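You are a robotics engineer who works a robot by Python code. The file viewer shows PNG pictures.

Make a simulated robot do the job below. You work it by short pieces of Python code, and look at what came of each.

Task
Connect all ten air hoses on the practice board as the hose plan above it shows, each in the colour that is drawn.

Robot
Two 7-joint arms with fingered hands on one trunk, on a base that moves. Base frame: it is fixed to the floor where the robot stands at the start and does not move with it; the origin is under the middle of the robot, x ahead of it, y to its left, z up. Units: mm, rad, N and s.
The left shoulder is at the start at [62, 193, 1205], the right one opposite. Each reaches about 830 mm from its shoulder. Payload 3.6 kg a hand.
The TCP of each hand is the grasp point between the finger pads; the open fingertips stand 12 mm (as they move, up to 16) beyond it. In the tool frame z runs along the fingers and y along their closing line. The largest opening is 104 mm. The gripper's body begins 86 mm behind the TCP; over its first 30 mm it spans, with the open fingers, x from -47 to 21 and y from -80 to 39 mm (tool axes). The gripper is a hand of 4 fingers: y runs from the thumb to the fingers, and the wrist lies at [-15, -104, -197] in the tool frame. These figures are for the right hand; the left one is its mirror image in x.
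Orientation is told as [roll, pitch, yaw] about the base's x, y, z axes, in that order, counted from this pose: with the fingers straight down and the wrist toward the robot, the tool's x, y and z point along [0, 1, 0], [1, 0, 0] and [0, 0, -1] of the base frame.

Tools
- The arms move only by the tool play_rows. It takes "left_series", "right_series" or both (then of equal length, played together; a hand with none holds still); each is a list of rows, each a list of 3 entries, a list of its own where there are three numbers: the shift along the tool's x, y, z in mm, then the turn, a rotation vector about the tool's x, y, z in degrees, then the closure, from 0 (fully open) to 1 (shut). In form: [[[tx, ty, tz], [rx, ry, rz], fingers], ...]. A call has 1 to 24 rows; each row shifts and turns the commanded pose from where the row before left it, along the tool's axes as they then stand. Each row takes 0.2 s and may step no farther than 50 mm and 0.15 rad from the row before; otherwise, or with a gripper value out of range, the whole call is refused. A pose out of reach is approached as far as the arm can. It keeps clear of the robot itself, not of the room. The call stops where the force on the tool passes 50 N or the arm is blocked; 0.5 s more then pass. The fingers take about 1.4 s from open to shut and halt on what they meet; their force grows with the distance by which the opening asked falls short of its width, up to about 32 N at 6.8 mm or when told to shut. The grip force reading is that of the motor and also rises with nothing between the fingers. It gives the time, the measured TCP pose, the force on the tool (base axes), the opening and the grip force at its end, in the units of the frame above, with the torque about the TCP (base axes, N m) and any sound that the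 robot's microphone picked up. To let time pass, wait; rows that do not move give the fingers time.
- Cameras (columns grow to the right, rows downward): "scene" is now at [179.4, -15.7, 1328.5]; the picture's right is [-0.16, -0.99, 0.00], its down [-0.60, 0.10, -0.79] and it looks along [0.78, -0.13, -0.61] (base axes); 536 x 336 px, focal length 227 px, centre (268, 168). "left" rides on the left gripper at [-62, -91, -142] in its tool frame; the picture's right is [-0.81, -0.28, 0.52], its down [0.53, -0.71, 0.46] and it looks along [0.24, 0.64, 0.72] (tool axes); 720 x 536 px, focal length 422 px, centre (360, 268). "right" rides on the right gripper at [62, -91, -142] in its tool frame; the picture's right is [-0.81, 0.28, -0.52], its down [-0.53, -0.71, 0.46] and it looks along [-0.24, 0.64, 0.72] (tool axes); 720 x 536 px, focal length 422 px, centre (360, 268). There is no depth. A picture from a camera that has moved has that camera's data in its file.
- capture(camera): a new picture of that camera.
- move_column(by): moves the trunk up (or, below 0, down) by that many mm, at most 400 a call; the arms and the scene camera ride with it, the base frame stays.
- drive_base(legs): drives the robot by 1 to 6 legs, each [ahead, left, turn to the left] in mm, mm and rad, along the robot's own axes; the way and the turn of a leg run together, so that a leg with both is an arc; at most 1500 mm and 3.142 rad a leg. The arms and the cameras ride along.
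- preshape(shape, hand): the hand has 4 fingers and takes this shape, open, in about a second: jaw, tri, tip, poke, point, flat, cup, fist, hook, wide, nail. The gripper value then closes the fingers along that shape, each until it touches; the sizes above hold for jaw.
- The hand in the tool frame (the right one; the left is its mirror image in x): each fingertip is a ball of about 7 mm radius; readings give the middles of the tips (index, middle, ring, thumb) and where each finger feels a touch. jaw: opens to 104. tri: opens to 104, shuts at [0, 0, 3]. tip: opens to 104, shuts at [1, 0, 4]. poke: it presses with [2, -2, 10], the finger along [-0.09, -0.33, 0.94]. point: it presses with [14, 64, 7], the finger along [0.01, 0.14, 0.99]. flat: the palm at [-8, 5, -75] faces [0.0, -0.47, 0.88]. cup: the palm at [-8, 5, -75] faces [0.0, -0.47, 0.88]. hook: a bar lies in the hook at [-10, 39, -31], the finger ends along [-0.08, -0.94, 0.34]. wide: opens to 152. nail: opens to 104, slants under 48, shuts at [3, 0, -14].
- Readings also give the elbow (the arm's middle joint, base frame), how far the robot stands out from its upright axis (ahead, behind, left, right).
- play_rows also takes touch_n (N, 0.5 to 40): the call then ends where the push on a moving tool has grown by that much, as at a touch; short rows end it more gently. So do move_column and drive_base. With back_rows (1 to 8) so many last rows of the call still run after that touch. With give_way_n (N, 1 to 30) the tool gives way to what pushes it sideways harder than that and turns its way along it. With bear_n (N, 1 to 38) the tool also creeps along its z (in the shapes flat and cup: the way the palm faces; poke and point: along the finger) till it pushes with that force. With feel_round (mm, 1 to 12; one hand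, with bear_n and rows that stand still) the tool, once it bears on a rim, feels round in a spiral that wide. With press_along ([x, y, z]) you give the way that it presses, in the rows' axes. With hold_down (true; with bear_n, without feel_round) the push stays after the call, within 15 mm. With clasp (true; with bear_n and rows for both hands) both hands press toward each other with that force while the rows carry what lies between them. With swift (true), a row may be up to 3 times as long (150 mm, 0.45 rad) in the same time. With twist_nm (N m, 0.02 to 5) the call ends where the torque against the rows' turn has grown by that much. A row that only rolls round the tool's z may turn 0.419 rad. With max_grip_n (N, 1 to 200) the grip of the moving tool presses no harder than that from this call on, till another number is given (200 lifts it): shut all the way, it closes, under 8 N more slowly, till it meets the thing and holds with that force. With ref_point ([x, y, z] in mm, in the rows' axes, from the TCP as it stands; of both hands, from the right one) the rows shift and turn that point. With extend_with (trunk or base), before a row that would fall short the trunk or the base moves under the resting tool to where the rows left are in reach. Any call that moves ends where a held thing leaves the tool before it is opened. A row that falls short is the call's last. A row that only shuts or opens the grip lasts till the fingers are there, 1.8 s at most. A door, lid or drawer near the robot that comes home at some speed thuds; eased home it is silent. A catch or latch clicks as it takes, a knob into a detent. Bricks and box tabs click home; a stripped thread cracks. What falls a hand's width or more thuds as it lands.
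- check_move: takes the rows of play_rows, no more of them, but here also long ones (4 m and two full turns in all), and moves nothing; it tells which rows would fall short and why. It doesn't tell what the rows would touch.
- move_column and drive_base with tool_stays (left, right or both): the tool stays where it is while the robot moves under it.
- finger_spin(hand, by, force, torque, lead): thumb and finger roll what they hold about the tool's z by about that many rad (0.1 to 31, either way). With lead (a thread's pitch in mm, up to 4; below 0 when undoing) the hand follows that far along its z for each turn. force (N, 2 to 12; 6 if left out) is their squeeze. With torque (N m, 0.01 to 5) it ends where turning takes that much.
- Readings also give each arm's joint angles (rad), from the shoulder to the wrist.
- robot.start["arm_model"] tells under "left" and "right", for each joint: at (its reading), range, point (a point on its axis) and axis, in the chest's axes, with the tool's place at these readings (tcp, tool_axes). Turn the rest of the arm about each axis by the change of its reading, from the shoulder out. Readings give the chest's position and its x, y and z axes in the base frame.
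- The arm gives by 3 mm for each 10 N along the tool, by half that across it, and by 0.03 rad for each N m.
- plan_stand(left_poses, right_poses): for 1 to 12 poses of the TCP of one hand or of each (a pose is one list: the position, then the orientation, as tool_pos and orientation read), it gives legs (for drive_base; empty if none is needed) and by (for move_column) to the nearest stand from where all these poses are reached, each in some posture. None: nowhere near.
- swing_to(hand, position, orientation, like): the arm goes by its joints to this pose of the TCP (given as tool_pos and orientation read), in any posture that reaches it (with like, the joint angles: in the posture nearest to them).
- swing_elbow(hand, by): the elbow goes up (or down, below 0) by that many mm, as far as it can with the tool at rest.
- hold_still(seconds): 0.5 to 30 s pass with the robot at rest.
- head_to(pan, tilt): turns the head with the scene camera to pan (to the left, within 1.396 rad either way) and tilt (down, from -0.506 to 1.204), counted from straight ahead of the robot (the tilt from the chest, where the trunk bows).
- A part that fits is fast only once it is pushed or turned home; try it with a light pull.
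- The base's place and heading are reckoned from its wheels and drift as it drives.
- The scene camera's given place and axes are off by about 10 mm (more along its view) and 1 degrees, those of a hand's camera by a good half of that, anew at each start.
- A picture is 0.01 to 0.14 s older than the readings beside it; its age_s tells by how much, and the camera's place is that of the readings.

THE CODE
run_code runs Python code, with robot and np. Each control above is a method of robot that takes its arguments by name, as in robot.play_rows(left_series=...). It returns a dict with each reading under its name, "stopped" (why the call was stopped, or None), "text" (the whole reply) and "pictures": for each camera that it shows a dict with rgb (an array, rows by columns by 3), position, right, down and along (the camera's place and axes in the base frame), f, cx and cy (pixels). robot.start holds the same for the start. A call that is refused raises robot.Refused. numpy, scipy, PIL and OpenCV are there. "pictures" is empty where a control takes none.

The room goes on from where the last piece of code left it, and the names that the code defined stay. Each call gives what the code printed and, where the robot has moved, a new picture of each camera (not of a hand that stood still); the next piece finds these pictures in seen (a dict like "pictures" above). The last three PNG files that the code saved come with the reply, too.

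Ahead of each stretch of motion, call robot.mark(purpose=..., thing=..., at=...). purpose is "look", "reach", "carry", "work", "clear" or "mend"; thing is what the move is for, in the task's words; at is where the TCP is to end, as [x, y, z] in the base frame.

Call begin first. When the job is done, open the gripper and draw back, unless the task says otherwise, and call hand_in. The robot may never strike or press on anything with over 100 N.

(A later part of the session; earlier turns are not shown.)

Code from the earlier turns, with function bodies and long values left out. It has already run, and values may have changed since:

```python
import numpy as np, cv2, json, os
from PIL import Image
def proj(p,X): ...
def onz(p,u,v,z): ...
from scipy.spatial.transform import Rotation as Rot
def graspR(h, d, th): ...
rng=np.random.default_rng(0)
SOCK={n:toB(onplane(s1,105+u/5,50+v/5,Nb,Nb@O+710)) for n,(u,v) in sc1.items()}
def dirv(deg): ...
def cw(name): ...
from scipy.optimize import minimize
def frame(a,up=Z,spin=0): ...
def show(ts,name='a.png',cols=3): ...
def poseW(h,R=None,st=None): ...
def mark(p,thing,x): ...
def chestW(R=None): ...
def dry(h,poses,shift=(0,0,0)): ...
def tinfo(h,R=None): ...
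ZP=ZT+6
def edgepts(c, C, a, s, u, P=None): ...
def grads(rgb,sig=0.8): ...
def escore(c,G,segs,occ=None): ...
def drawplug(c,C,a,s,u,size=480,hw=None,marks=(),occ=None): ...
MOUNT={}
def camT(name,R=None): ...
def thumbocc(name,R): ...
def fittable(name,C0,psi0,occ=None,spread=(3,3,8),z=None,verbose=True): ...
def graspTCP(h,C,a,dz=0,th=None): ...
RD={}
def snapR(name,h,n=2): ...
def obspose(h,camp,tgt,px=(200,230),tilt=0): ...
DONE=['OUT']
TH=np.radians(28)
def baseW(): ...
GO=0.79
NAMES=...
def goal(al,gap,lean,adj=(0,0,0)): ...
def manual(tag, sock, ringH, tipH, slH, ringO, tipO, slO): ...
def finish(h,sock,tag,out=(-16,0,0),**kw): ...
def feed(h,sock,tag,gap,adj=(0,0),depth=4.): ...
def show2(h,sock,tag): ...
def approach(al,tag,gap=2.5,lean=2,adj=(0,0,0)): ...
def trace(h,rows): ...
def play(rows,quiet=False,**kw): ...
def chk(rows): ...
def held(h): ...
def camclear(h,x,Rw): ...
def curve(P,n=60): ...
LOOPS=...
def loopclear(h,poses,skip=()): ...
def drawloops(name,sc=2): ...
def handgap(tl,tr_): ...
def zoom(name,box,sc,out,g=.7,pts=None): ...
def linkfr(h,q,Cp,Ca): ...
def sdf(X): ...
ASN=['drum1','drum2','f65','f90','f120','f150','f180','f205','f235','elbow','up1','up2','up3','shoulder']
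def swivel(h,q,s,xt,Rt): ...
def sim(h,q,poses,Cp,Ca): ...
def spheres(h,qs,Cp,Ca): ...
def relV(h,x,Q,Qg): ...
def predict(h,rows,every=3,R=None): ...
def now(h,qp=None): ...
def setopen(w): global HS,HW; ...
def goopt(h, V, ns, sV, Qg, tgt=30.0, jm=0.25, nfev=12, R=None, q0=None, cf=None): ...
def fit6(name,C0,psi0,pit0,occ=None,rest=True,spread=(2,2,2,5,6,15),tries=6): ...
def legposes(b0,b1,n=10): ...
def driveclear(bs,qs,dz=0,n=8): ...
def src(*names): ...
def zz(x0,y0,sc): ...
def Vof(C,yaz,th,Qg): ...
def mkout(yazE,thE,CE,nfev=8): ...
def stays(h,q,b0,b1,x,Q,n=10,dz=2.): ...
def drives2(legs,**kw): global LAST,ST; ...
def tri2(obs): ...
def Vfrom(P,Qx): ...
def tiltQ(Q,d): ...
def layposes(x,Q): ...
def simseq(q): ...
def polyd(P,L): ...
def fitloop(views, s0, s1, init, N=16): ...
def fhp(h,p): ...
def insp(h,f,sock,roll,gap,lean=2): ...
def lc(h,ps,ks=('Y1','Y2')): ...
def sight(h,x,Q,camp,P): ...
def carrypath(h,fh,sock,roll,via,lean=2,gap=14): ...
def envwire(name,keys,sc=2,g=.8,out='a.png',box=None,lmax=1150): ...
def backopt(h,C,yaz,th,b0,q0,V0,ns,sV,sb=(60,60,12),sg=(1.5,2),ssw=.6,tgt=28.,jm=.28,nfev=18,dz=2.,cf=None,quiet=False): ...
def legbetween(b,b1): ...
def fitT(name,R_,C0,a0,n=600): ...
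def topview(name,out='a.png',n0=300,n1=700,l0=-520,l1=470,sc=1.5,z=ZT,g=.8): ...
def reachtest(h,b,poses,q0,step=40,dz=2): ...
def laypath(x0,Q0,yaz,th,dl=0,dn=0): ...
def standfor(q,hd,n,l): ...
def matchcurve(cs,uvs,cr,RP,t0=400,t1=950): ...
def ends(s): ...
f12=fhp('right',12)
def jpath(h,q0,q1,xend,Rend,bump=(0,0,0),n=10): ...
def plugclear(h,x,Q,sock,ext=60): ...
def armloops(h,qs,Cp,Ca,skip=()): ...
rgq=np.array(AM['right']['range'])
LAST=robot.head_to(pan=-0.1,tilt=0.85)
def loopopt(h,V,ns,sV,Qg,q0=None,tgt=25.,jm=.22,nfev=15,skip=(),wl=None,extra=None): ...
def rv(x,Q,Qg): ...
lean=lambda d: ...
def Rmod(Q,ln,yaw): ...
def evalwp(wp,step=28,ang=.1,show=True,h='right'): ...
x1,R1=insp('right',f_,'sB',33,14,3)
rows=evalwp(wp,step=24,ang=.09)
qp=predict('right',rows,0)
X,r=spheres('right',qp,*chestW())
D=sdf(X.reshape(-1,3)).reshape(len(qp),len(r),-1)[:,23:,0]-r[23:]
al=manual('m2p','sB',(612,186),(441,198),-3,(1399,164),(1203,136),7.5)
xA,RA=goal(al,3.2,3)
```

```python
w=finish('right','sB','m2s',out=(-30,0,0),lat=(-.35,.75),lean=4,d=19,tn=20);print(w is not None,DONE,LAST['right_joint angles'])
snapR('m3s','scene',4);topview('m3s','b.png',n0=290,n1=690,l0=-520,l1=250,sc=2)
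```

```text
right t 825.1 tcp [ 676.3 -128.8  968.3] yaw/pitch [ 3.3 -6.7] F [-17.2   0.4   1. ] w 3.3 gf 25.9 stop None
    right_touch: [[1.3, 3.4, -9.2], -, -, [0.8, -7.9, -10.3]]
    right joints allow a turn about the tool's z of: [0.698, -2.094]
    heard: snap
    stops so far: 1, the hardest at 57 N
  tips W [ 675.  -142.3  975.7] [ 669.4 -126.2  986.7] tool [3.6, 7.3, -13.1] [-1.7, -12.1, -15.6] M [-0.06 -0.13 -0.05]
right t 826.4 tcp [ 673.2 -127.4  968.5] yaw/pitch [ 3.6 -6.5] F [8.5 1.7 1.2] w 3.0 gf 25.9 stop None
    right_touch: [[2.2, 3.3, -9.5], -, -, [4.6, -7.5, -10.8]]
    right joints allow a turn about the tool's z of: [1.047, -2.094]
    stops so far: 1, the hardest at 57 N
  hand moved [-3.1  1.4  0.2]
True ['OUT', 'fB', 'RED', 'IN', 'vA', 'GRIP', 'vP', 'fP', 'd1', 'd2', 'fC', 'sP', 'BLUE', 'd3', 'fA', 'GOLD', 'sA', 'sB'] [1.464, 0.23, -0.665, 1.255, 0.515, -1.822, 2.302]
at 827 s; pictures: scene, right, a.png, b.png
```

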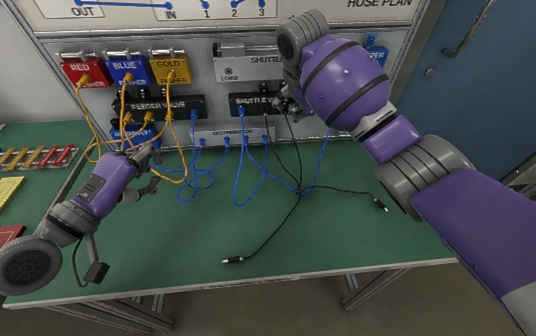

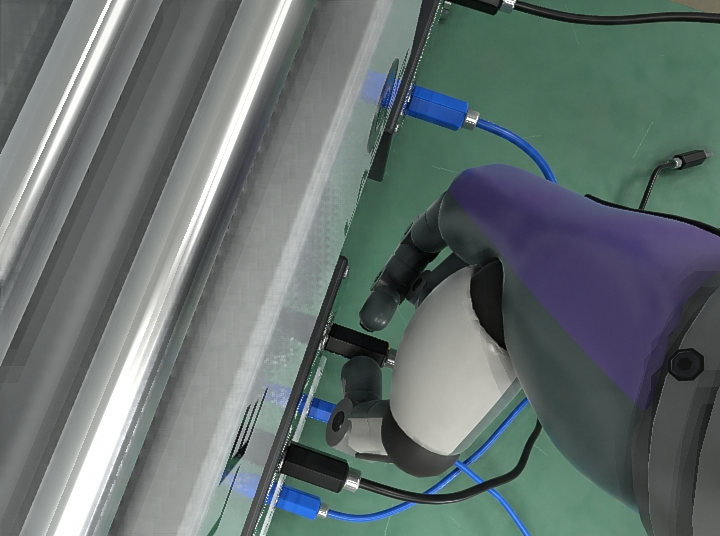

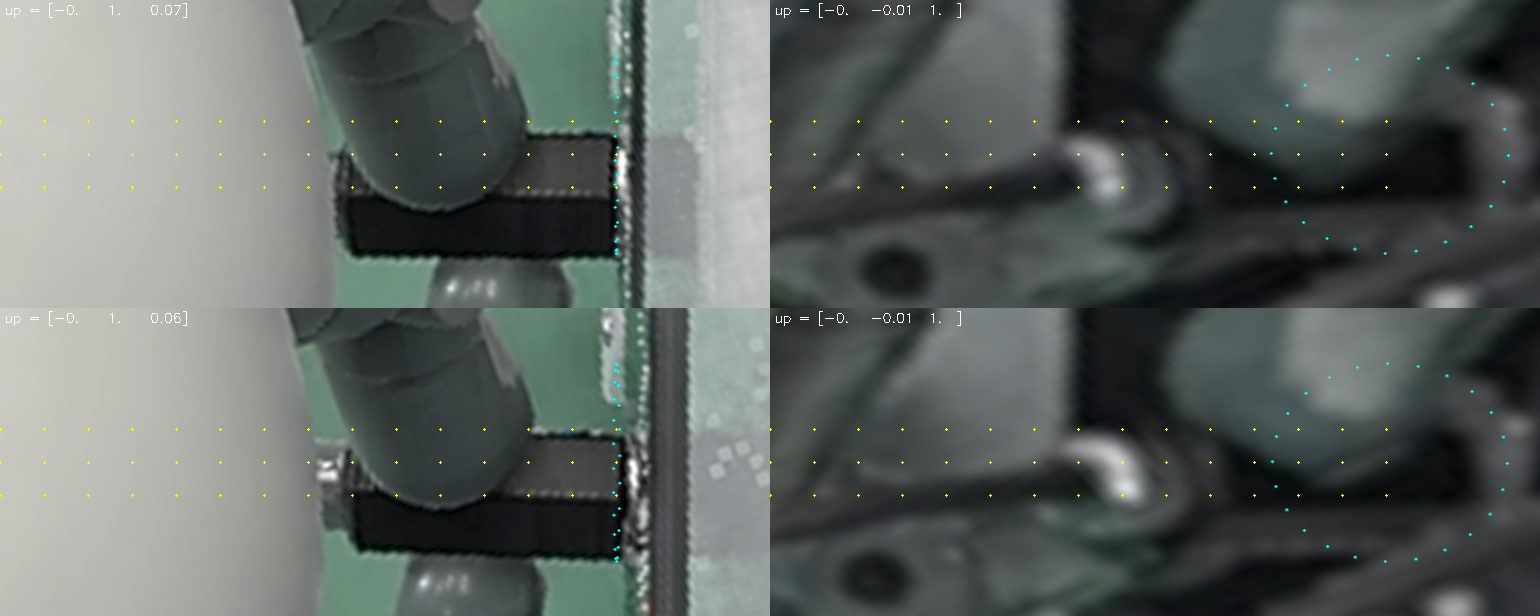

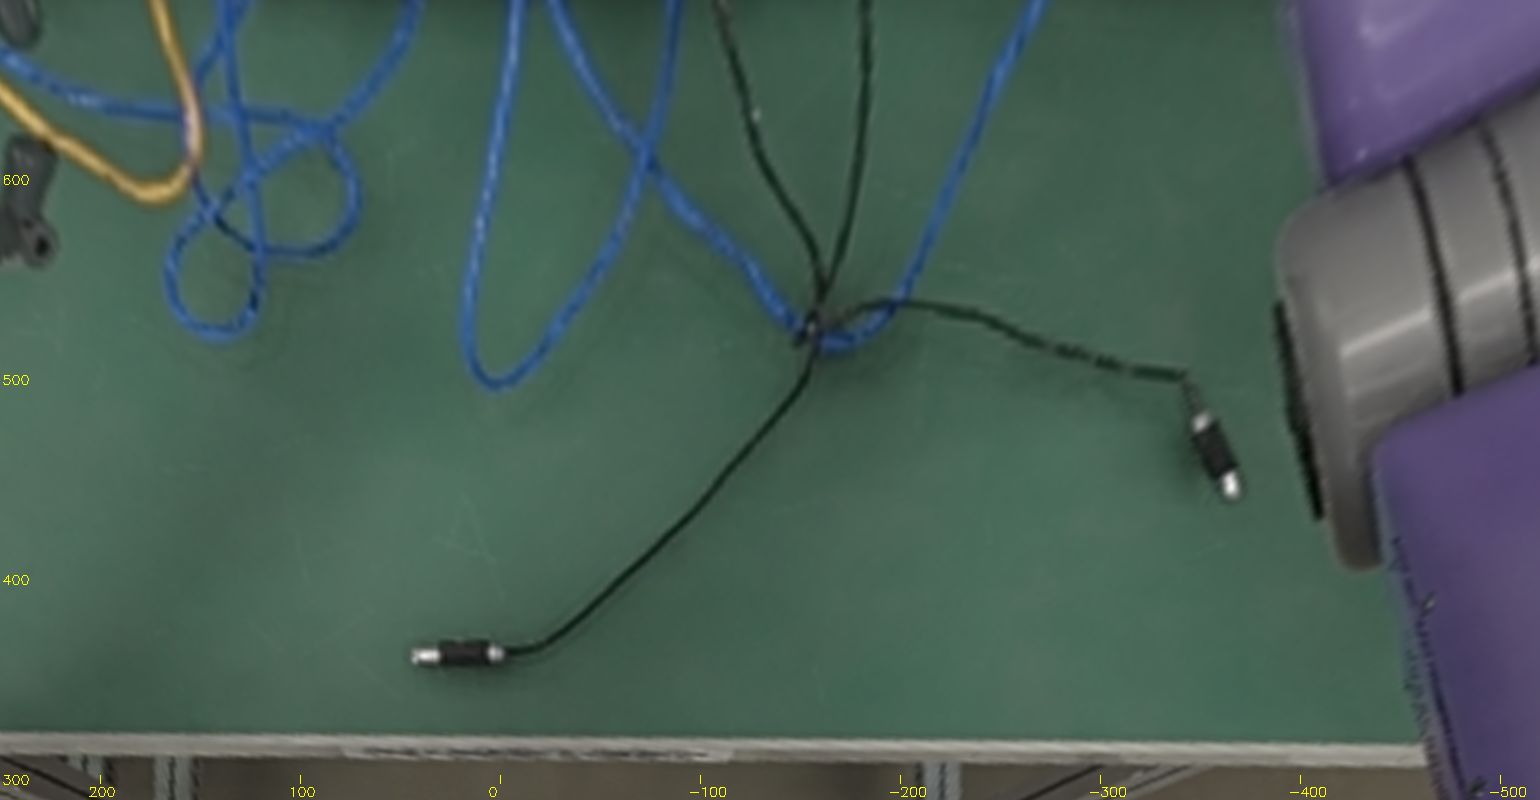

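```python
snapR('m3r','right',3);snapR('m3l','left',3);cr=cw('m3r');fP2=fittable('m3r',onz(cr,690,160,ZP),-158,spread=(4,4,8));print(onz(cw('m3s'),380.5,203,ZP))
show([fP2['img']],'a.png');zoom('m3s',(215,95,400,275),6,'b.png',g=.7);Image.fromarray(drawloops('m3l')).save('c.png')
```

```text
m3r plug [ 461.6 -355.3  826.8] psi -148.8 spin -7 score [-355, -355, -344, -337, -336]
[ 463.32 -355.85  826.8 ]
at 827 s; pictures: a.png, b.png, c.png
```

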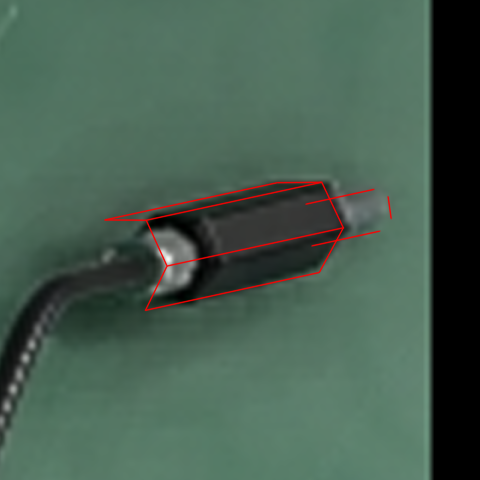

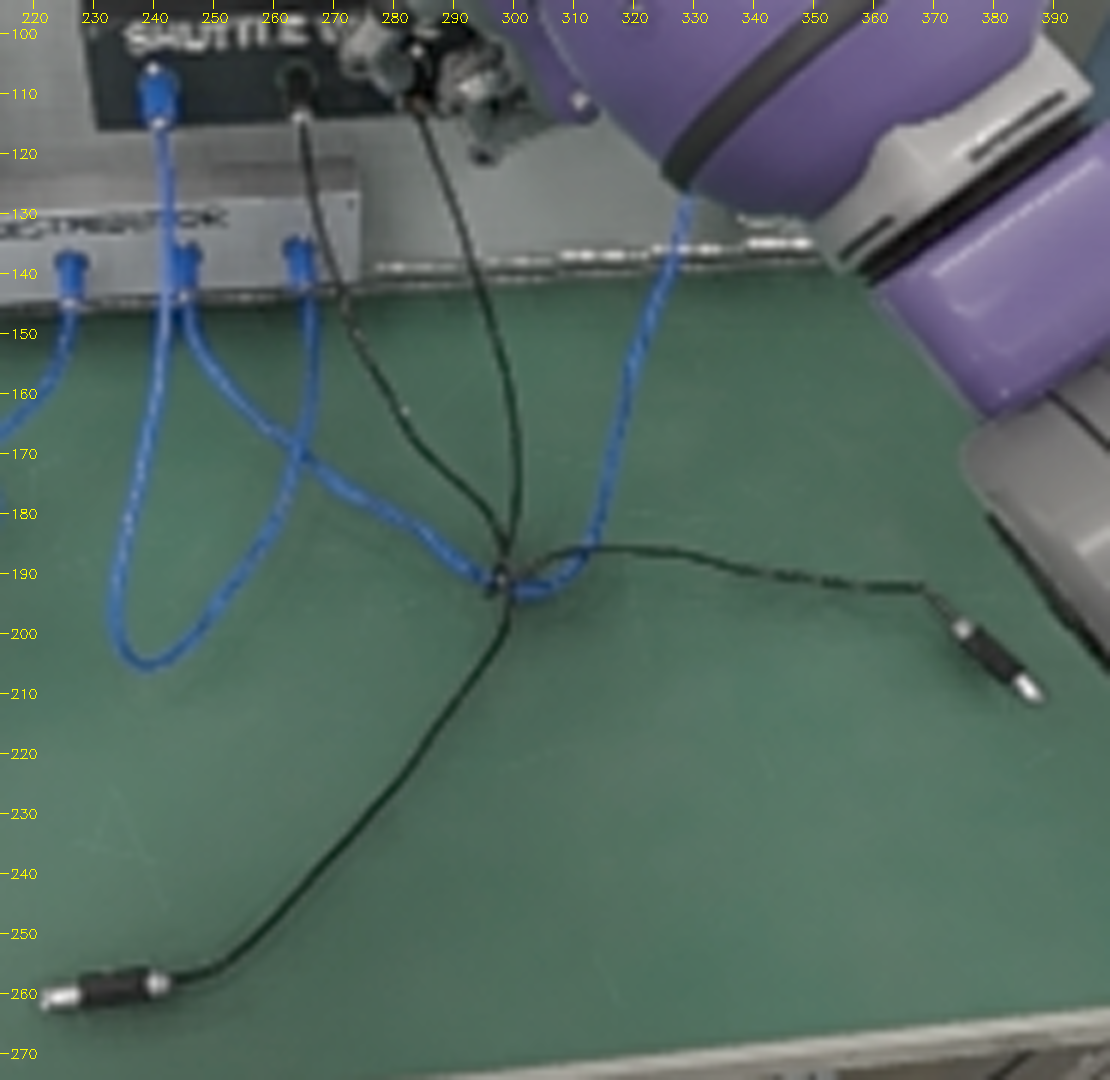

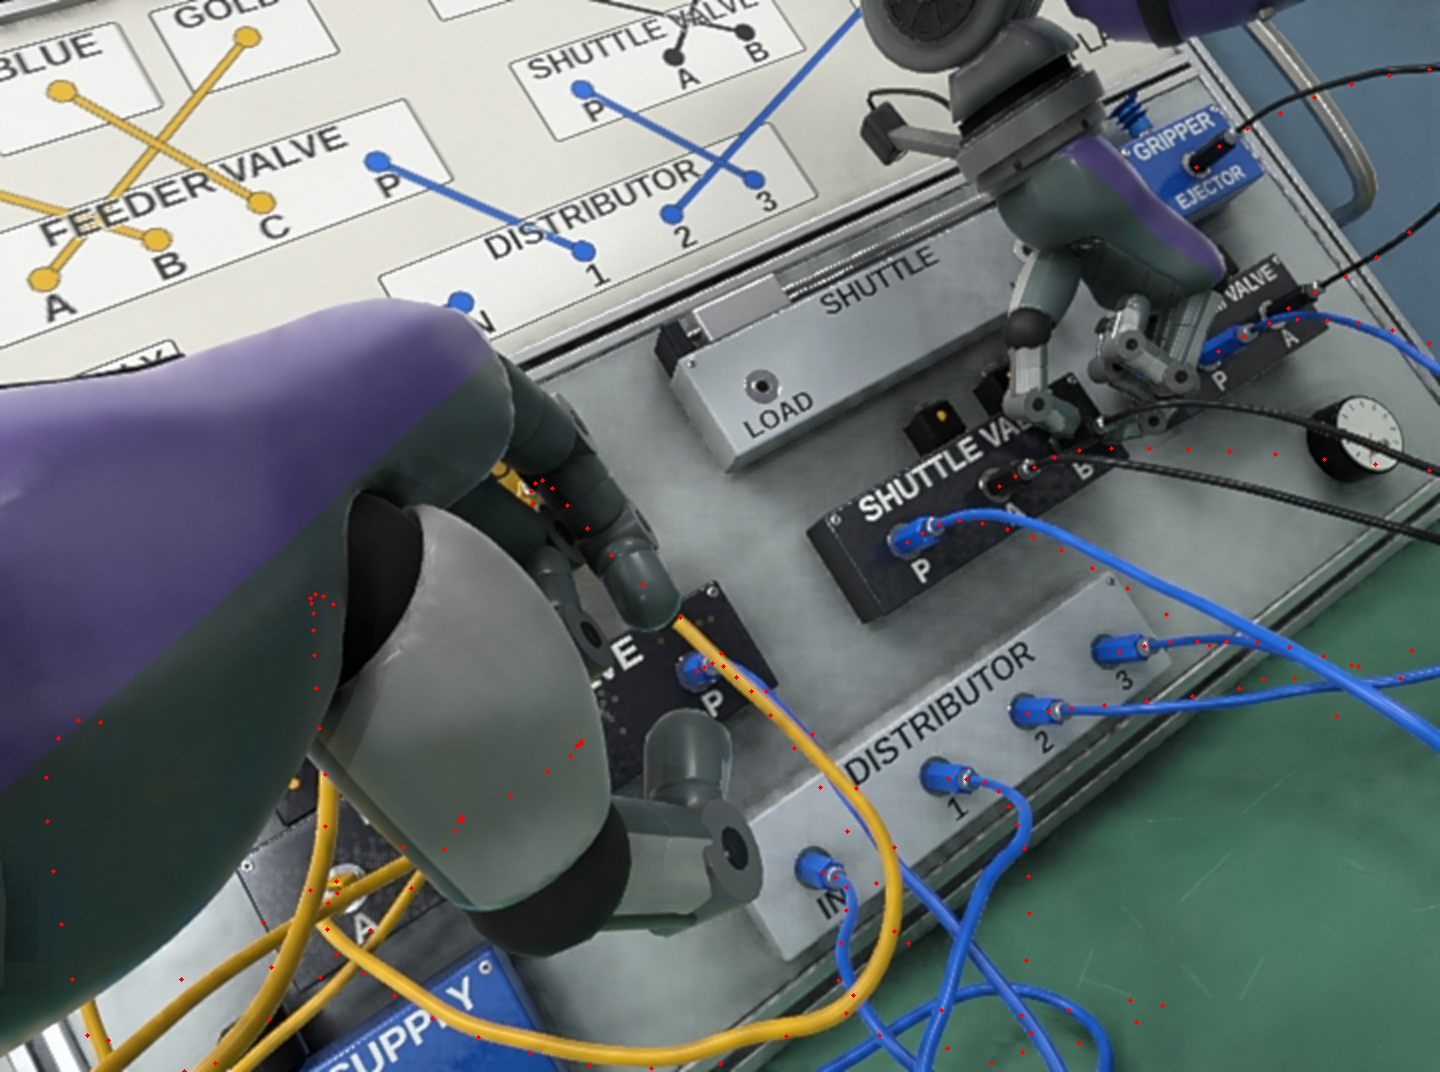

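```python
Cp,Ca=chestW();qR=np.array(LAST['right_joint angles']);CP2=np.array([462.5,-355.5,ZP])
LOOPS['K3']=curve([SOCK['sA'],[640,-83,977],[590,-95,945],[540,-120,905],[480,-145,865],[430,-95,826],[365,-20,824]])
LOOPS['K2']=curve([SOCK['sB'],[640,-133,977],[580,-147,955],[510,-145,915],[465,-135,880],[490,-165,850],[520,-215,835],[505,-290,824],[498,-340,824]])
for psi in (190,198,206):
    xg,Rg=graspTCP('right',CP2,dirv(psi),0)
    mid=[(np.array([480,-180,1060.]),graspR('right',dirv(60),TH)),(np.array([400,-300,980.]),graspR('right',dirv(130),TH)),(xg+[-20,0,60],Rg),(xg,Rg)]
    qs,m,j,er=reachtest('right',baseW(),mid,qR,step=15)
    for s in (-.6,-.3,0,.3,.6):
        q,e=swivel('right',qs[-1],s,Ca.T@(xg-Cp),Ca.T@Rg);print(psi,s,q.round(2),'margin',np.minimum(q-rgq[:,0],rgq[:,1]-q).min().round(2),'e',round(e,1),'elb',linkfr('right',q,Cp,Ca)[2][3].round(0),armloops('right',[q],Cp,Ca))
    print(dry('right',mid))
```

```text
190 -0.6 [ 1.53  0.55 -1.33  0.37  1.89 -1.85 -1.8 ] margin 0.16 e 0.0 elb [ 331. -356. 1090.] {'K1': (29, 0, 'f120'), 'K2': (5, 0, 'rpip')}
190 -0.3 [ 1.49  0.54 -1.11  0.37  1.69 -1.89 -1.8 ] margin 0.12 e 0.0 elb [ 329. -355. 1085.] {'K1': (27, 0, 'f120'), 'K2': (5, 0, 'rpip')}
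190 0 [ 1.46  0.52 -0.89  0.37  1.5  -1.93 -1.79] margin 0.08 e 0.1 elb [ 328. -352. 1080.] {'K1': (24, 0, 'f120'), 'K2': (5, 0, 'rpip')}
190 0.3 [ 1.43  0.5  -0.68  0.37  1.29 -1.97 -1.8 ] margin 0.04 e 0.0 elb [ 328. -349. 1076.] {'K1': (21, 0, 'f120'), 'K2': (5, 0, 'rpip')}
190 0.6 [ 1.4   0.46 -0.47  0.37  1.09 -2.   -1.82] margin 0.01 e 0.0 elb [ 328. -345. 1073.] {'K1': (18, 0, 'f120'), 'K2': (5, 0, 'rpip')}
every row is in reach
198 -0.6 [ 1.54  0.43 -1.11  0.19  1.56 -1.94 -1.99] margin 0.07 e 0.1 elb [ 347. -323. 1091.] {'K1': (4, 0, 'f120'), 'K2': (7, 0, 'rpip')}
198 -0.3 [ 1.55  0.43 -1.18  0.19  1.63 -1.93 -1.99] margin 0.08 e 0.1 elb [ 347. -323. 1091.] {'K1': (5, 0, 'f120'), 'K2': (7, 0, 'rpip')}
198 0 [ 1.52  0.43 -0.96  0.21  1.42 -1.95 -1.98] margin 0.05 e 0.4 elb [ 346. -325. 1090.] {'K1': (4, 0, 'f120'), 'K2': (7, 0, 'rpip')}
198 0.3 [ 1.51  0.41 -0.76  0.19  1.21 -1.97 -1.99] margin 0.04 e 0.1 elb [ 347. -323. 1091.] {'K1': (1, 0, 'f120'), 'K2': (7, 0, 'rpip')}
198 0.6 [ 1.5   0.39 -0.55  0.19  1.   -1.99 -2.  ] margin 0.02 e 0.1 elb [ 347. -323. 1091.] {'K1': (-1, 0, 'f120'), 'K2': (7, 0, 'rpip')}
every row is in reach
206 -0.6 [ 1.57  0.38 -1.3   0.16  1.64 -1.95 -2.11] margin 0.06 e 0.8 elb [ 353. -308. 1092.] {'K1': (-10, 0, 'f120'), 'K2': (13, 0, 'rpip')}
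206 -0.3 [ 1.53  0.41 -1.08  0.24  1.45 -1.97 -2.06] margin 0.04 e 0.6 elb [ 348. -319. 1089.] {'K1': (-8, 0, 'f120'), 'K2': (13, 0, 'rpip')}
206 0 [ 1.53  0.39 -1.01  0.2   1.38 -1.98 -2.08] margin 0.03 e 0.7 elb [ 350. -314. 1091.] {'K1': (-10, 0, 'f120'), 'K2': (13, 0, 'rpip')}
206 0.3 [ 1.5   0.39 -0.8   0.24  1.18 -2.   -2.07] margin 0.0 e 0.6 elb [ 347. -318. 1088.] {'K1': (-11, 0, 'f120'), 'K2': (13, 0, 'rpip')}
206 0.6 [ 1.53  0.35 -0.6   0.15  0.95 -2.   -2.13] margin 0.01 e 0.9 elb [ 354. -309. 1096.] {'K1': (-15, 0, 'f120'), 'K2': (13, 0, 'rpip')}
every row is in reach
at 827 s; pictures: scene
```

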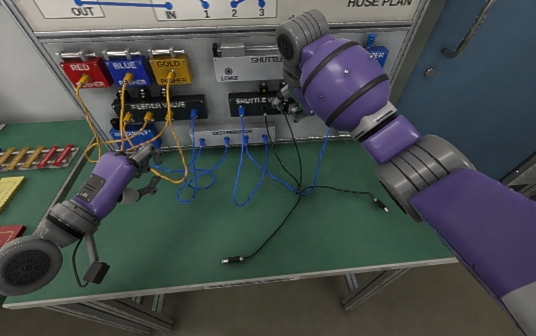

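```python
def fitT2(name,C0,a0,out,n=700):
    R_=RD[name];c=camT(name,R_);f=np.array(R_['right_fingertips']);G1=grads(c['rgb'],1.6);G=grads(c['rgb'],.8);a0=np.array(a0,float);a0/=np.linalg.norm(a0)
    occ=[(proj(c,f[3]),proj(c,f[3]+[0,-15,-3]),19.)];u=np.cross(a0,[0,1,0])
    def ps(x):
        aa=Rot.from_rotvec(np.radians(x[3:5])@np.array([[0,1,0],u])).apply(a0);return (C0+x[:3],)+frame(aa,u,np.radians(x[5]))
    def cost(x,lv=1): return -escore(c,(G1,G)[lv],edgepts(c,*ps(x)),occ)+.5*(x[:3]**2).sum()+8*x[1]**2
    cand=sorted([(cost(x,0),i,x) for i,x in enumerate(rng.normal(size=(n,6))*[2,.7,2,6,8,25])]);res=[]
    for _,_,x in cand[:8]:
        for lv,st in((0,1),(1,.5)): x=minimize(cost,x,args=(lv,),method='Nelder-Mead',options=dict(initial_simplex=np.vstack([x,x+st*np.diag([1,1,1,4,4,8.])]),xatol=.05,fatol=.1,maxfev=400)).x
        res.append((cost(x),x))
    res.sort(key=lambda r:r[0])
    for cc,x in res[:3]: p=ps(x);print(name,round(cc),p[0].round(1),p[1].round(2),'yaw off square',np.degrees(np.arcsin(p[1][1])).round(1),'spin',x[5].round())
    return drawplug(c,*ps(res[0][1]),marks=[f[0],f[3]])
show([fitT2('k5r',np.array([2.5,-2,-11]),[.58,0,-.81],0),fitT2('k6r',np.array([4,-2.5,-11.5]),[.58,0,-.81],0)])
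```

```text
k5r -359 [ -0.4  -2.2 -13.9] [ 0.66  0.19 -0.72] yaw off square 11.1 spin 4.0
k5r -342 [  0.6  -1.9 -15.1] [ 0.65  0.11 -0.76] yaw off square 6.5 spin 4.0
k5r -312 [ 4.1 -2.5 -9.6] [ 0.62  0.06 -0.78] yaw off square 3.4 spin 2.0
k6r -359 [ 4.9 -2.8 -9.9] [ 0.66  0.04 -0.75] yaw off square 2.6 spin 64.0
k6r -354 [ 5.  -2.5 -9.8] [ 0.66  0.03 -0.75] yaw off square 1.8 spin -56.0
k6r -354 [  5.4  -3.  -10.7] [ 0.66  0.03 -0.75] yaw off square 1.5 spin 4.0
at 827 s; pictures: a.png
```

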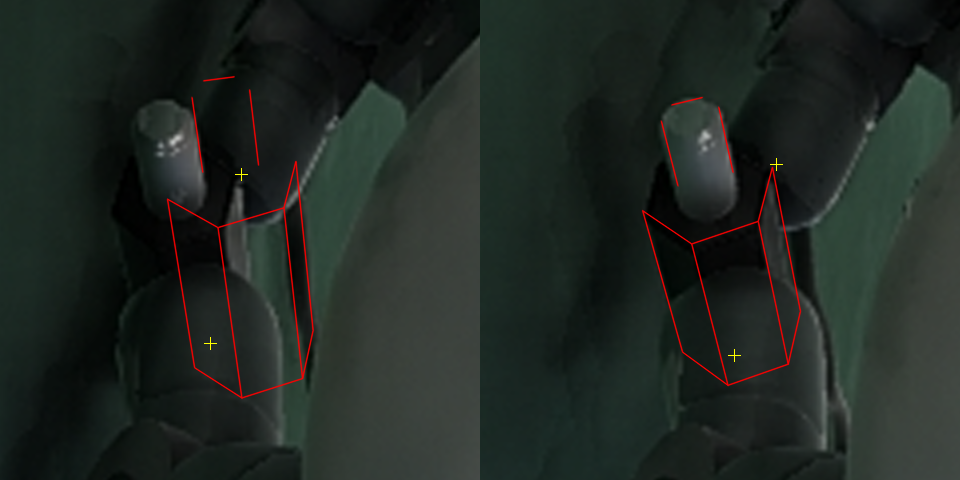

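```python
def GR(psi,ln=0,roll=0):
    Q=graspR('right',dirv(psi),TH+np.radians(ln));return Rot.from_rotvec(dirv(psi)*np.radians(roll)).as_matrix()@Q
xg,Rg=graspTCP('right',CP2,dirv(193),9)
wp=[w,([590,-160,1035],GR(18,-6,22),GO),([490,-200,1040],GR(55,0,10),GO),([395,-270,990],GR(100),GO),([385,-335,910],GR(145),GO),([432,-358,858],GR(180),GO),(xg,Rg,GO)]
rows=evalwp(wp,step=32,ang=.135);print(len(rows))
print(dry('right',[(np.array(p[0],float),p[1]) for p in wp]))
for cp in [(335,235,1090),(320,200,1090),(350,240,1120),(330,180,1060)]:
    cp=np.array(cp,float);xo,Ro=obspose('left',cp,[686,-70,1080]);qs,m,j,er=reachtest('left',baseW(),[(xo,Ro)],np.array(LAST['left_joint angles']),step=15);s_=''
    for s in('LOAD','LASER'):
        x1,R1=insp('right',f12,s,35,3,3);d=cp-SOCK[s];s_+=' %s d %d az %d sight %s %s gap %s'%(s,np.linalg.norm(d),np.degrees(np.arctan2(d[1],-d[0])),sight('right',x1,R1,cp,SOCK[s]-[3,0,0]),sight('right',x1,R1,cp,SOCK[s]-[14,0,0]),handgap([(xo,Ro)],[(x1,R1)]))
    print(cp,'tcp',xo.round(0),min((v[0],k) for k,v in loopclear('left',[(xo,Ro)]).items()),s_,m,j,qs[-1].round(2))
```

```text
0 [ 662. -137.  980.] [ 1.45  0.26 -0.65  1.33  0.53 -1.87  2.31] low 150 {'B3': (31, 0, 'rpip'), 'K3': (37, 0, 'tip_j'), 'K2': (14, 0, 'ttip')}
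1 [ 642. -147. 1000.] [ 1.44  0.31 -0.64  1.46  0.56 -1.95  2.29] low 171 {'B3': (32, 0, 'ipip'), 'K2': (35, 0, 'itip')}
2 [ 620. -152. 1019.] [ 1.45  0.37 -0.65  1.6   0.59 -2.02  2.22] low 186 {}
3 [ 599. -158. 1033.] [ 1.44  0.42 -0.67  1.72  0.61 -2.07  2.15] low 188 {}
4 [ 577. -164. 1036.] [ 1.41  0.49 -0.67  1.86  0.64 -2.06  2.08] low 184 {}
5 [ 556. -171. 1038.] [ 1.36  0.57 -0.65  1.99  0.68 -2.02  2.  ] low 179 {}
6 [ 535. -179. 1039.] [ 1.3   0.66 -0.62  2.11  0.72 -1.97  1.92] low 176 {}
7 [ 515. -188. 1040.] [ 1.24  0.75 -0.57  2.21  0.77 -1.89  1.83] low 176 {}
8 [ 496. -197. 1040.] [ 1.17  0.85 -0.52  2.3   0.82 -1.79  1.74] low 180 {}
9 [ 477. -207. 1039.] [ 1.07  0.96 -0.44  2.36  0.9  -1.66  1.63] low 187 {}
10 [ 458. -218. 1034.] [ 0.93  1.09 -0.33  2.4   0.99 -1.48  1.5 ] low 203 {}
11 [ 438. -230. 1026.] [ 0.7   1.26 -0.18  2.43  1.08 -1.24  1.37] low 209 {'K1': (41, 0, 'rpip')}
12 [ 420. -242. 1016.] [ 0.17  1.48  0.21  2.42  1.18 -0.92  1.23] low 200 {'K1': (32, 0, 'rpip')}
13 [ 405. -254. 1005.] [ 0.11  1.17  0.38  2.4   1.28 -1.11  0.84] low 188 {'K1': (18, 0, 'rpip')}
14 [ 397. -266.  994.] [ 0.04  1.13  0.44  2.34  1.4  -1.09  0.57] low 178 {'K1': (11, 0, 'rpip')}
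15 [ 393. -278.  983.] [ 0.03  1.13  0.44  2.24  1.54 -1.08  0.32] low 168 {'K1': (0, 0, 'rpip')}
16 [ 390. -290.  970.] [ 0.06  1.15  0.39  2.14  1.68 -1.11  0.08] low 155 {'K1': (-11, 0, 'rpip')}
17 [ 388. -302.  956.] [ 0.12  1.18  0.29  2.02  1.79 -1.15 -0.14] low 141 {'K1': (-1, 0, 'rpip')}
18 [ 387. -314.  941.] [ 0.23  1.2   0.16  1.91  1.88 -1.21 -0.34] low 126 {'K1': (7, 0, 'mpip')}
19 [ 386. -325.  926.] [ 0.38  1.2  -0.    1.8   1.93 -1.3  -0.51] low 111 {'K1': (11, 0, 'ikn')}
20 [ 385. -333.  913.] [ 0.52  1.15 -0.13  1.69  1.93 -1.42 -0.65] low 98 {'K1': (13, 0, 'back1')}
21 [ 387. -340.  901.] [ 0.66  1.1  -0.23  1.58  1.9  -1.54 -0.78] low 86 {'K1': (15, 0, 'back1')}
22 [ 395. -347.  891.] [ 0.8   1.02 -0.33  1.46  1.84 -1.68 -0.9 ] low 76 {'K1': (16, 0, 'back1')}
23 [ 407. -353.  881.] [ 0.94  0.94 -0.42  1.31  1.77 -1.8  -1.04] low 66 {'K1': (19, 0, 'back1')}
24 [ 421. -357.  869.] [ 1.07  0.85 -0.51  1.15  1.69 -1.9  -1.19] low 54 {'K1': (24, 0, 'back1')}
25 [ 435. -358.  855.] [ 1.19  0.76 -0.6   0.97  1.59 -1.96 -1.37] low 40 {'K1': (31, 0, 'back1')}
26 [ 453. -356.  835.] [ 1.33  0.63 -0.71  0.69  1.47 -1.99 -1.61] low 20 {'K1': (41, 0, 'f120'), 'K2': (26, 0, 'rpip')}
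27 [ 464. -354.  824.] [ 1.43  0.52 -0.78  0.45  1.39 -1.98 -1.79] low 9 {'K1': (22, 0, 'f120'), 'K2': (14, 0, 'rpip')}
28
every row is in reach
[ 335.  235. 1090.] tcp [ 509.  189. 1081.] (64, 'Y2')  LOAD d 422 az 33 sight (5.8, 66.3) (2.2, 70.0) gap [191] LASER d 544 az 49 sight (12.3, 101.4) (6.4, 102.2) gap [345] 0.04 7 [ 1.67  1.58 -1.59  2.22 -1.61 -0.31  2.97]
[ 320.  200. 1090.] tcp [ 497.  168. 1081.] (78, 'Y2')  LOAD d 417 az 28 sight (4.2, 77.1) (1.2, 80.4) gap [180] LASER d 528 az 46 sight (10.7, 101.8) (5.4, 102.7) gap [330] 0.16 4 [ 1.66  1.57 -1.61  2.35 -1.05 -0.41  2.37]
[ 350.  240. 1120.] tcp [ 521.  190. 1101.] (73, 'Y2')  LOAD d 415 az 35 sight (4.6, 67.5) (1.5, 71.1) gap [180] LASER d 540 az 51 sight (12.1, 103.9) (5.9, 104.6) gap [339] -0.22 7 [ 1.75  1.56 -1.53  2.18 -1.79 -0.14  3.22]
[ 330.  180. 1060.] tcp [ 508.  152. 1062.] (66, 'Y2')  LOAD d 399 az 26 sight (5.2, 77.1) (2.4, 80.3) gap [169] LASER d 507 az 45 sight (11.6, 98.5) (5.9, 99.5) gap [313] 0.2 4 [ 1.59  1.46 -1.65  2.31 -1.14 -0.58  2.39]
at 827 s; pictures: scene
```

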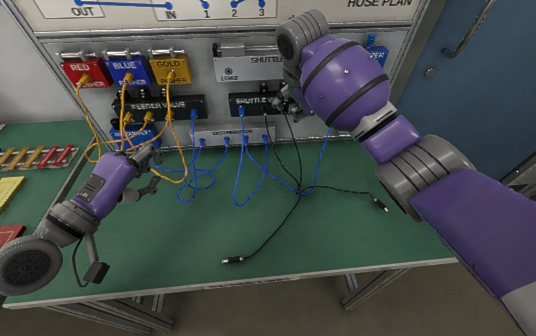

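```python
wp=[w,([595,-158,1022],GR(18,-2,22),GO),([505,-185,1000],GR(48,6,10),GO),([425,-215,920],GR(82,4),GO),([385,-275,868],GR(120),GO),([398,-335,852],GR(158,-3),GO),([440,-356,845],GR(183,-3),GO),(xg,Rg,GO)]
rows=evalwp(wp,step=32,ang=.135);print(len(rows))
print(dry('right',[(np.array(p[0],float),p[1]) for p in wp]))
```

```text
0 [ 662. -137.  981.] [ 1.45  0.26 -0.65  1.33  0.53 -1.87  2.31] low 151 {'B3': (31, 0, 'rpip'), 'K3': (38, 0, 'tip_j'), 'K2': (15, 0, 'ttip')}
1 [ 642. -146.  999.] [ 1.44  0.32 -0.64  1.47  0.56 -1.95  2.29] low 170 {'B3': (31, 0, 'ipip'), 'K2': (34, 0, 'itip')}
2 [ 621. -152. 1013.] [ 1.42  0.38 -0.66  1.63  0.56 -1.99  2.24] low 179 {'B3': (44, 0, 'ipip')}
3 [ 601. -157. 1022.] [ 1.4   0.44 -0.68  1.77  0.57 -2.01  2.18] low 177 {}
4 [ 579. -163. 1021.] [ 1.34  0.52 -0.68  1.92  0.58 -1.97  2.12] low 169 {}
5 [ 556. -169. 1017.] [ 1.26  0.62 -0.67  2.07  0.6  -1.91  2.06] low 162 {}
6 [ 533. -176. 1010.] [ 1.18  0.72 -0.64  2.19  0.61 -1.81  1.99] low 158 {}
7 [ 511. -183. 1003.] [ 1.08  0.83 -0.61  2.3   0.62 -1.68  1.93] low 160 {}
8 [ 492. -189.  992.] [ 0.97  0.95 -0.58  2.37  0.64 -1.52  1.84] low 168 {'K1': (42, 0, 'rpip')}
9 [ 472. -195.  976.] [ 0.85  1.07 -0.55  2.41  0.65 -1.33  1.76] low 158 {'K1': (34, 0, 'rpip')}
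10 [ 454. -201.  955.] [ 0.71  1.19 -0.53  2.42  0.63 -1.11  1.68] low 138 {'K1': (20, 0, 'back2')}
11 [ 437. -208.  935.] [ 0.6   1.3  -0.53  2.4   0.62 -0.88  1.6 ] low 119 {'K1': (10, 0, 'back2')}
12 [ 424. -215.  919.] [ 0.52  1.39 -0.55  2.37  0.62 -0.68  1.49] low 104 {'K1': (7, 0, 'back2')}
13 [ 413. -225.  906.] [ 0.53  1.46 -0.61  2.3   0.77 -0.5   1.27] low 91 {'K1': (10, 0, 'back2')}
14 [ 402. -237.  894.] [ 0.57  1.5  -0.69  2.23  1.07 -0.38  0.88] low 79 {'K1': (17, 0, 'back2')}
15 [ 393. -250.  883.] [ 0.61  1.51 -0.75  2.15  1.51 -0.36  0.34] low 68 {'K1': (25, 0, 'back2')}
16 [ 387. -263.  874.] [ 0.62  1.5  -0.75  2.06  1.85 -0.44 -0.1 ] low 59 {'K1': (30, 0, 'palm')}
17 [ 385. -276.  868.] [ 0.64  1.46 -0.73  1.97  2.01 -0.59 -0.37] low 53 {'K1': (30, 0, 'palm')}
18 [ 386. -289.  863.] [ 0.67  1.4  -0.71  1.86  2.07 -0.75 -0.56] low 48 {'K1': (31, 0, 'back1')}
19 [ 388. -302.  860.] [ 0.72  1.34 -0.69  1.76  2.08 -0.93 -0.69] low 45 {'K1': (31, 0, 'back1')}
20 [ 390. -315.  857.] [ 0.79  1.27 -0.69  1.65  2.06 -1.1  -0.81] low 42 {'K1': (32, 0, 'back1')}
21 [ 394. -327.  854.] [ 0.86  1.2  -0.7   1.55  2.02 -1.26 -0.92] low 39 {'K1': (34, 0, 'back1')}
22 [ 399. -336.  852.] [ 0.94  1.13 -0.72  1.45  1.98 -1.41 -1.02] low 37 {'K1': (36, 0, 'back1')}
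23 [ 408. -345.  850.] [ 1.04  1.04 -0.75  1.32  1.92 -1.56 -1.13] low 35 {'K1': (36, 0, 'back1')}
24 [ 422. -352.  848.] [ 1.15  0.95 -0.79  1.17  1.85 -1.7  -1.26] low 33 {'K1': (35, 0, 'back1')}
25 [ 438. -356.  846.] [ 1.25  0.84 -0.84  1.    1.77 -1.81 -1.41] low 31 {'K1': (37, 0, 'back1'), 'K2': (41, 0, 'rpip')}
26 [ 454. -355.  834.] [ 1.38  0.69 -0.93  0.72  1.66 -1.91 -1.6 ] low 19 {'K2': (25, 0, 'rpip')}
27 [ 464. -354.  824.] [ 1.47  0.55 -0.99  0.45  1.58 -1.94 -1.78] low 9 {'K1': (25, 0, 'f120'), 'K2': (14, 0, 'rpip')}
28
every row is in reach
at 827 s; pictures: scene
```

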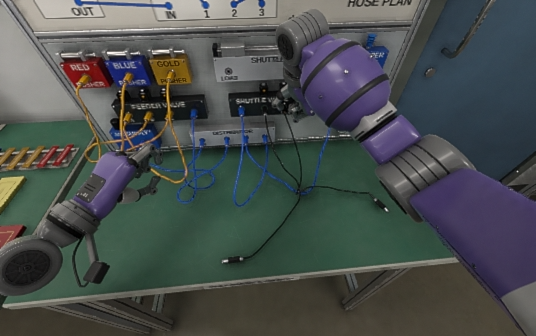

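```python
wp=[w,([595,-156,1022],GR(18,-2,22),GO),([503,-175,1000],GR(48,6,10),GO),([418,-198,918],GR(82,4),GO),([383,-270,868],GR(120),GO),([398,-335,852],GR(158,-3),GO),([440,-356,845],GR(183,-3),GO),(xg,Rg,GO)]
rows=evalwp(wp,step=32,ang=.135,show=False);qs,er=sim('right',qR,trace('right',rows),Cp,Ca);print(len(rows),armloops('right',qs[2:],Cp,Ca))
if 'every row' in chk({'right':rows[:24]}):
    mark('reach','free plug of the black hose from SHUTTLE VALVE B',xg-[0,0,8])
    R=play({'right':rows[:24]});snapR('m3a','right');print(LAST['right_joint angles'],armloops('right',[np.array(LAST['right_joint angles'])],*chestW()))
    Image.fromarray(drawloops('m3a')).save('a.png')
```

```text
28 {'B3': (44, 0, 'ipip'), 'K1': (23, 11, 'back2'), 'K2': (14, 25, 'rpip')}
check: every row is in reach
right fingertips at the last pose, as now bent (base frame): [[503.0, -212.0, 862.0], [510.0, -245.0, 898.0], [521.0, -261.0, 897.0], [480.0, -237.0, 864.0]]
  right ends at [ 408. -345.  850.] max n tcp 662 cam 685 min z 850
right t 832.6 tcp [ 409.5 -343.5  847.9] yaw/pitch [166.8  -3.2] F [-1.5 -0.3  0.3] w 22.5 gf 0.1 stop None
    right joints allow a turn about the tool's z of: [4.014, -1.745]
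    stops so far: 1, the hardest at 57 N
[1.138, 1.08, -0.915, 1.318, 2.002, -1.503, -1.164] {'K1': (36, 0, 'back1')}
at 833 s; pictures: scene, right, a.png
```

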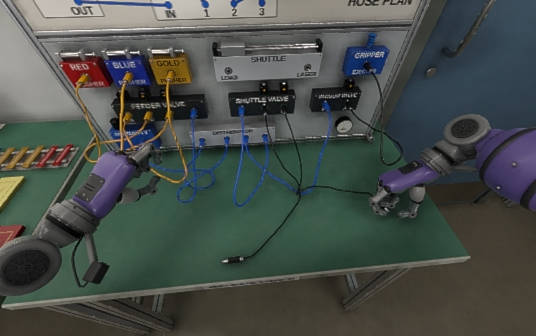

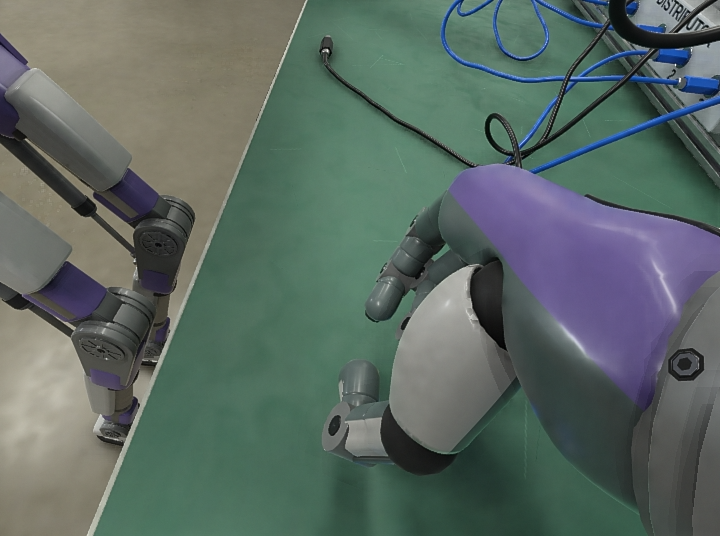

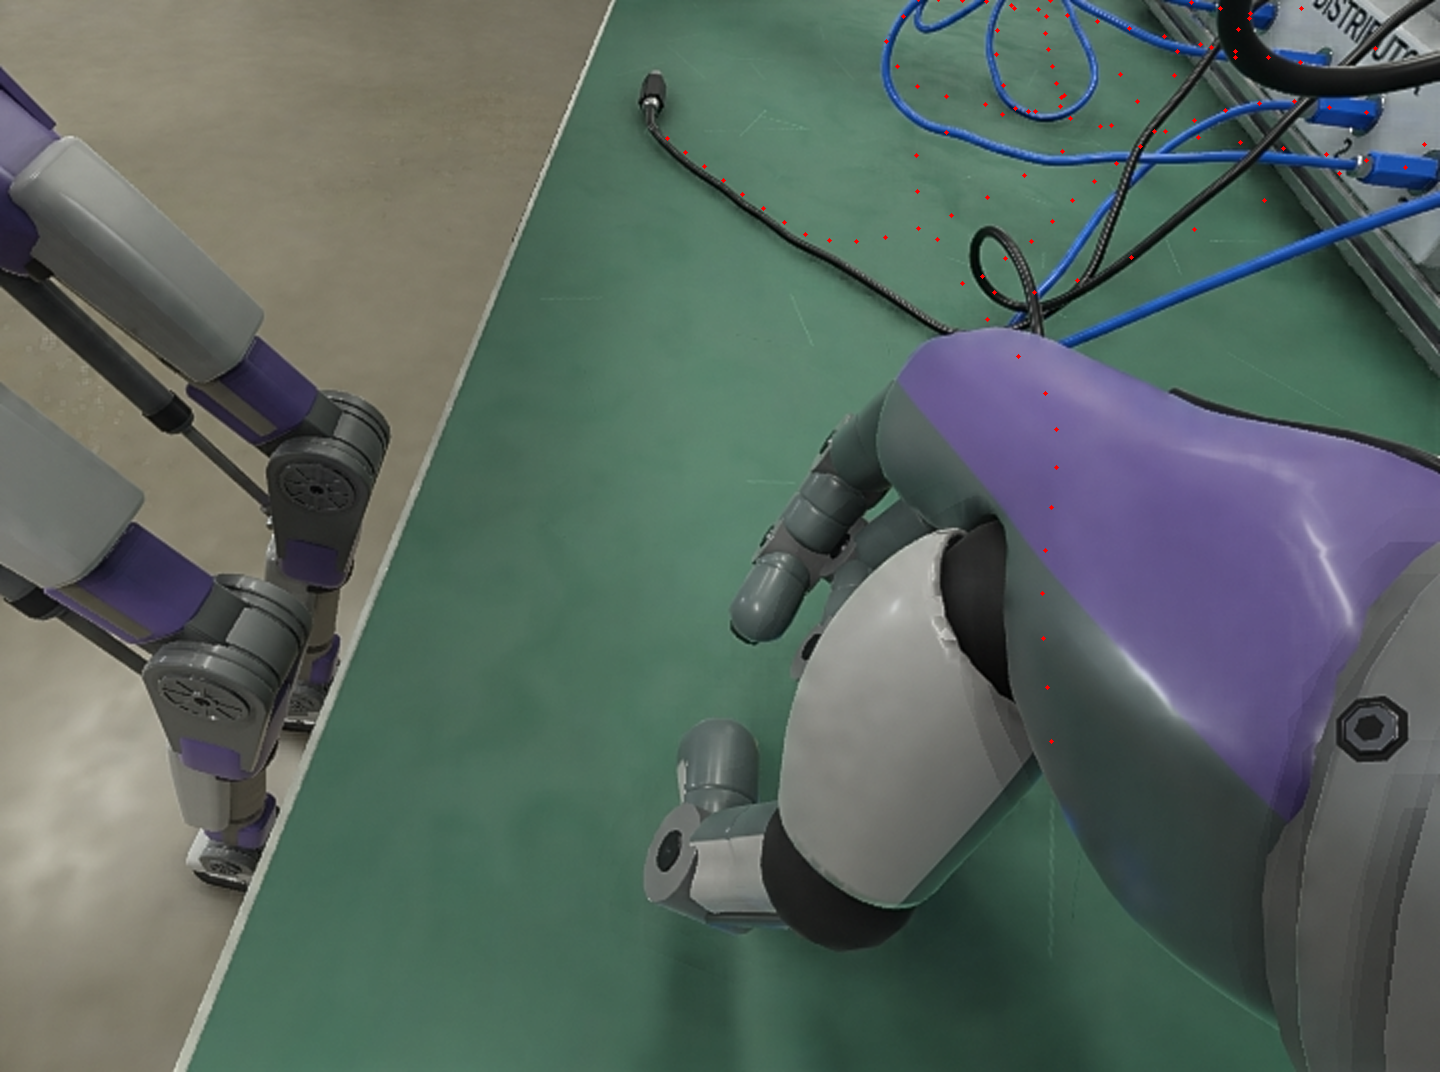

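```python
xg,Rg=graspTCP('right',CP2,dirv(194),9);rows=evalwp([([440,-356,845],GR(184,-3),GO),(xg,Rg,GO)],step=22,ang=.11,show=False)
if 'every row' in chk({'right':rows}):
    R=play({'right':rows});snapR('m3A','right');print(LAST['right_joint angles']);ft=fittable('m3A',CP2,206,thumbocc('m3A',R),spread=(3,3,6));show([ft['img']])
```

```text
check: every row is in reach
right fingertips at the last pose, as now bent (base frame): [[540.0, -243.0, 838.0], [558.0, -272.0, 862.0], [574.0, -280.0, 862.0], [529.0, -278.0, 839.0]]
  right ends at [ 464. -354.  824.] max n tcp 464 cam 521 min z 824
right t 834.7 tcp [ 464.2 -355.   825.5] yaw/pitch [-166.    0.] F [0.1 0.6 0.2] w 22.5 gf 0.1 stop None
    right joints allow a turn about the tool's z of: [4.189, 0.0]
    stops so far: 1, the hardest at 57 N
[1.497, 0.559, -1.105, 0.443, 1.67, -1.927, -1.796]
m3A plug [ 466.  -357.8  826.8] psi 221.9 spin 2 score [35, 37, 39, 45, 45]
at 835 s; pictures: scene, right, a.png
```

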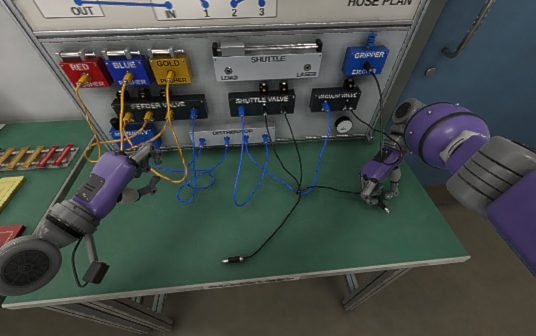

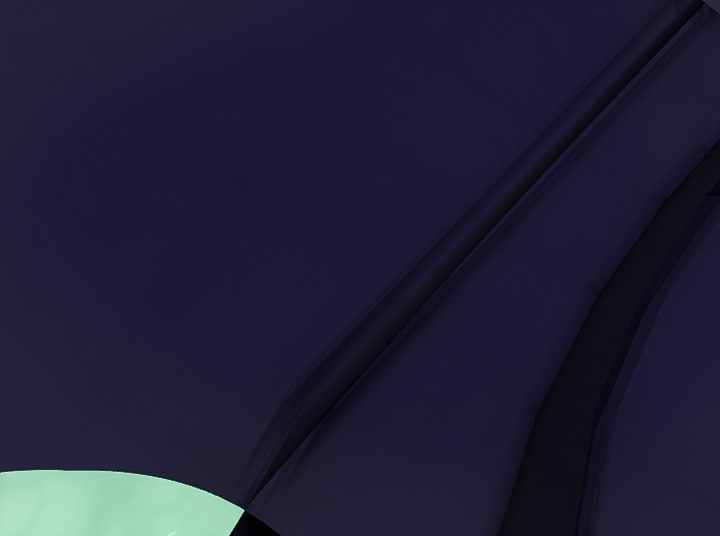

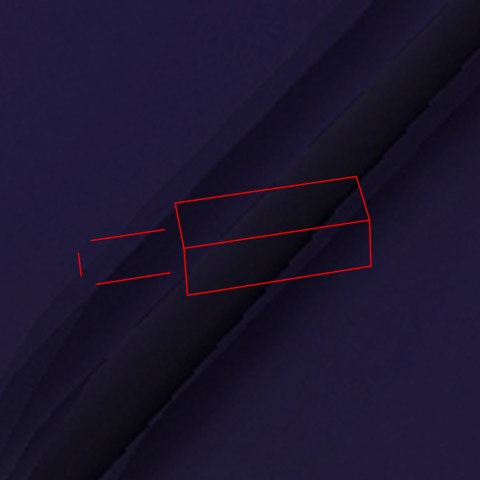

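```python
snapR('m3As','scene',6);x,Q=poseW('right');f=np.array(LAST['right_fingertips']);tinfo('right');print(LAST['text'][-700:])
zoom('m3As',(340,90,480,230),8,'a.png',g=.7,pts=[x+Q@f[0],x+Q@f[3],CP2,CP2+dirv(206)*25,x+Q@MOUNT['right'][1]])
zoom('m3s',(360,180,410,230),16,'b.png',g=.7,pts=[CP2,CP2+dirv(206)*25,CP2-dirv(206)*15])
Cp,Ca=chestW()
def camfore(h,q):
    x,Q,P,A=linkfr(h,np.array(q),Cp,Ca);c=x+Q@MOUNT[h][1];cb=c-Q@MOUNT[h][0][:,2]*21;ax=P[3]-P[5];ax/=np.linalg.norm(ax);o=[]
    for p in(c,cb): t=(p-P[5])@ax;o+=[round(t),round(np.linalg.norm(p-P[5]-t*ax))]
    return o
print('now',camfore('right',LAST['right_joint angles']),'before',camfore('right',RD['m3a']['right_joint angles']));X,r=spheres('right',[np.array(LAST['right_joint angles'])],Cp,Ca);print(dict(zip(ASN,r[23:])))
```

```text
tips W [ 464.7 -336.1  839.1] [ 473.8 -372.3  839.6] tool [1.9, 18.2, -14.4] [2.1, -19.1, -14.9] M [0.02 0.02 0.  ]
ght_moment: [0.03, 0.01, 0.0]
right_grip_width: 22.5
right_gripper_force: 0.1
right_shape: nail
right_fingertips: [[1.9, 18.2, -14.4], [-9.1, -3.6, -47.4], [-25.4, -7.1, -55.6], [2.1, -19.1, -14.9]]
right_joint angles: [1.497, 0.559, -1.105, 0.443, 1.67, -1.927, -1.796]
right_elbow: [411.5, -189.2, 1088.9]
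right joints allow a turn about the tool's z of: [4.189, 0.0]
trunk travel left (down, up): [-440.0, 96.0]
robot x, y, heading: [325.9, 257.2, -0.561]
stands out: [633.0, 260.0, 556.0, 480.0]
chest position: [363.9, 237.0, 1215.9]
chest axes: [[0.7701, -0.4848, -0.4146], [0.5327, 0.8463, -0.0001], [0.3509, -0.2208, 0.91]]
head pan, tilt: [-0.101, 0.852]
stops so far: 1, the hardest at 57 N
now [80, 53, 77, 50] before [79, 54, 85, 34]
{'drum1': np.float64(37.0), 'drum2': np.float64(37.0), 'f65': np.float64(43.0), 'f90': np.float64(54.0), 'f120': np.float64(60.0), 'f150': np.float64(54.0), 'f180': np.float64(44.0), 'f205': np.float64(42.0), 'f235': np.float64(52.0), 'elbow': np.float64(67.0), 'up1': np.float64(62.0), 'up2': np.float64(60.0), 'up3': np.float64(58.0), 'shoulder': np.float64(68.0)}
at 835 s; pictures: a.png, b.png
```

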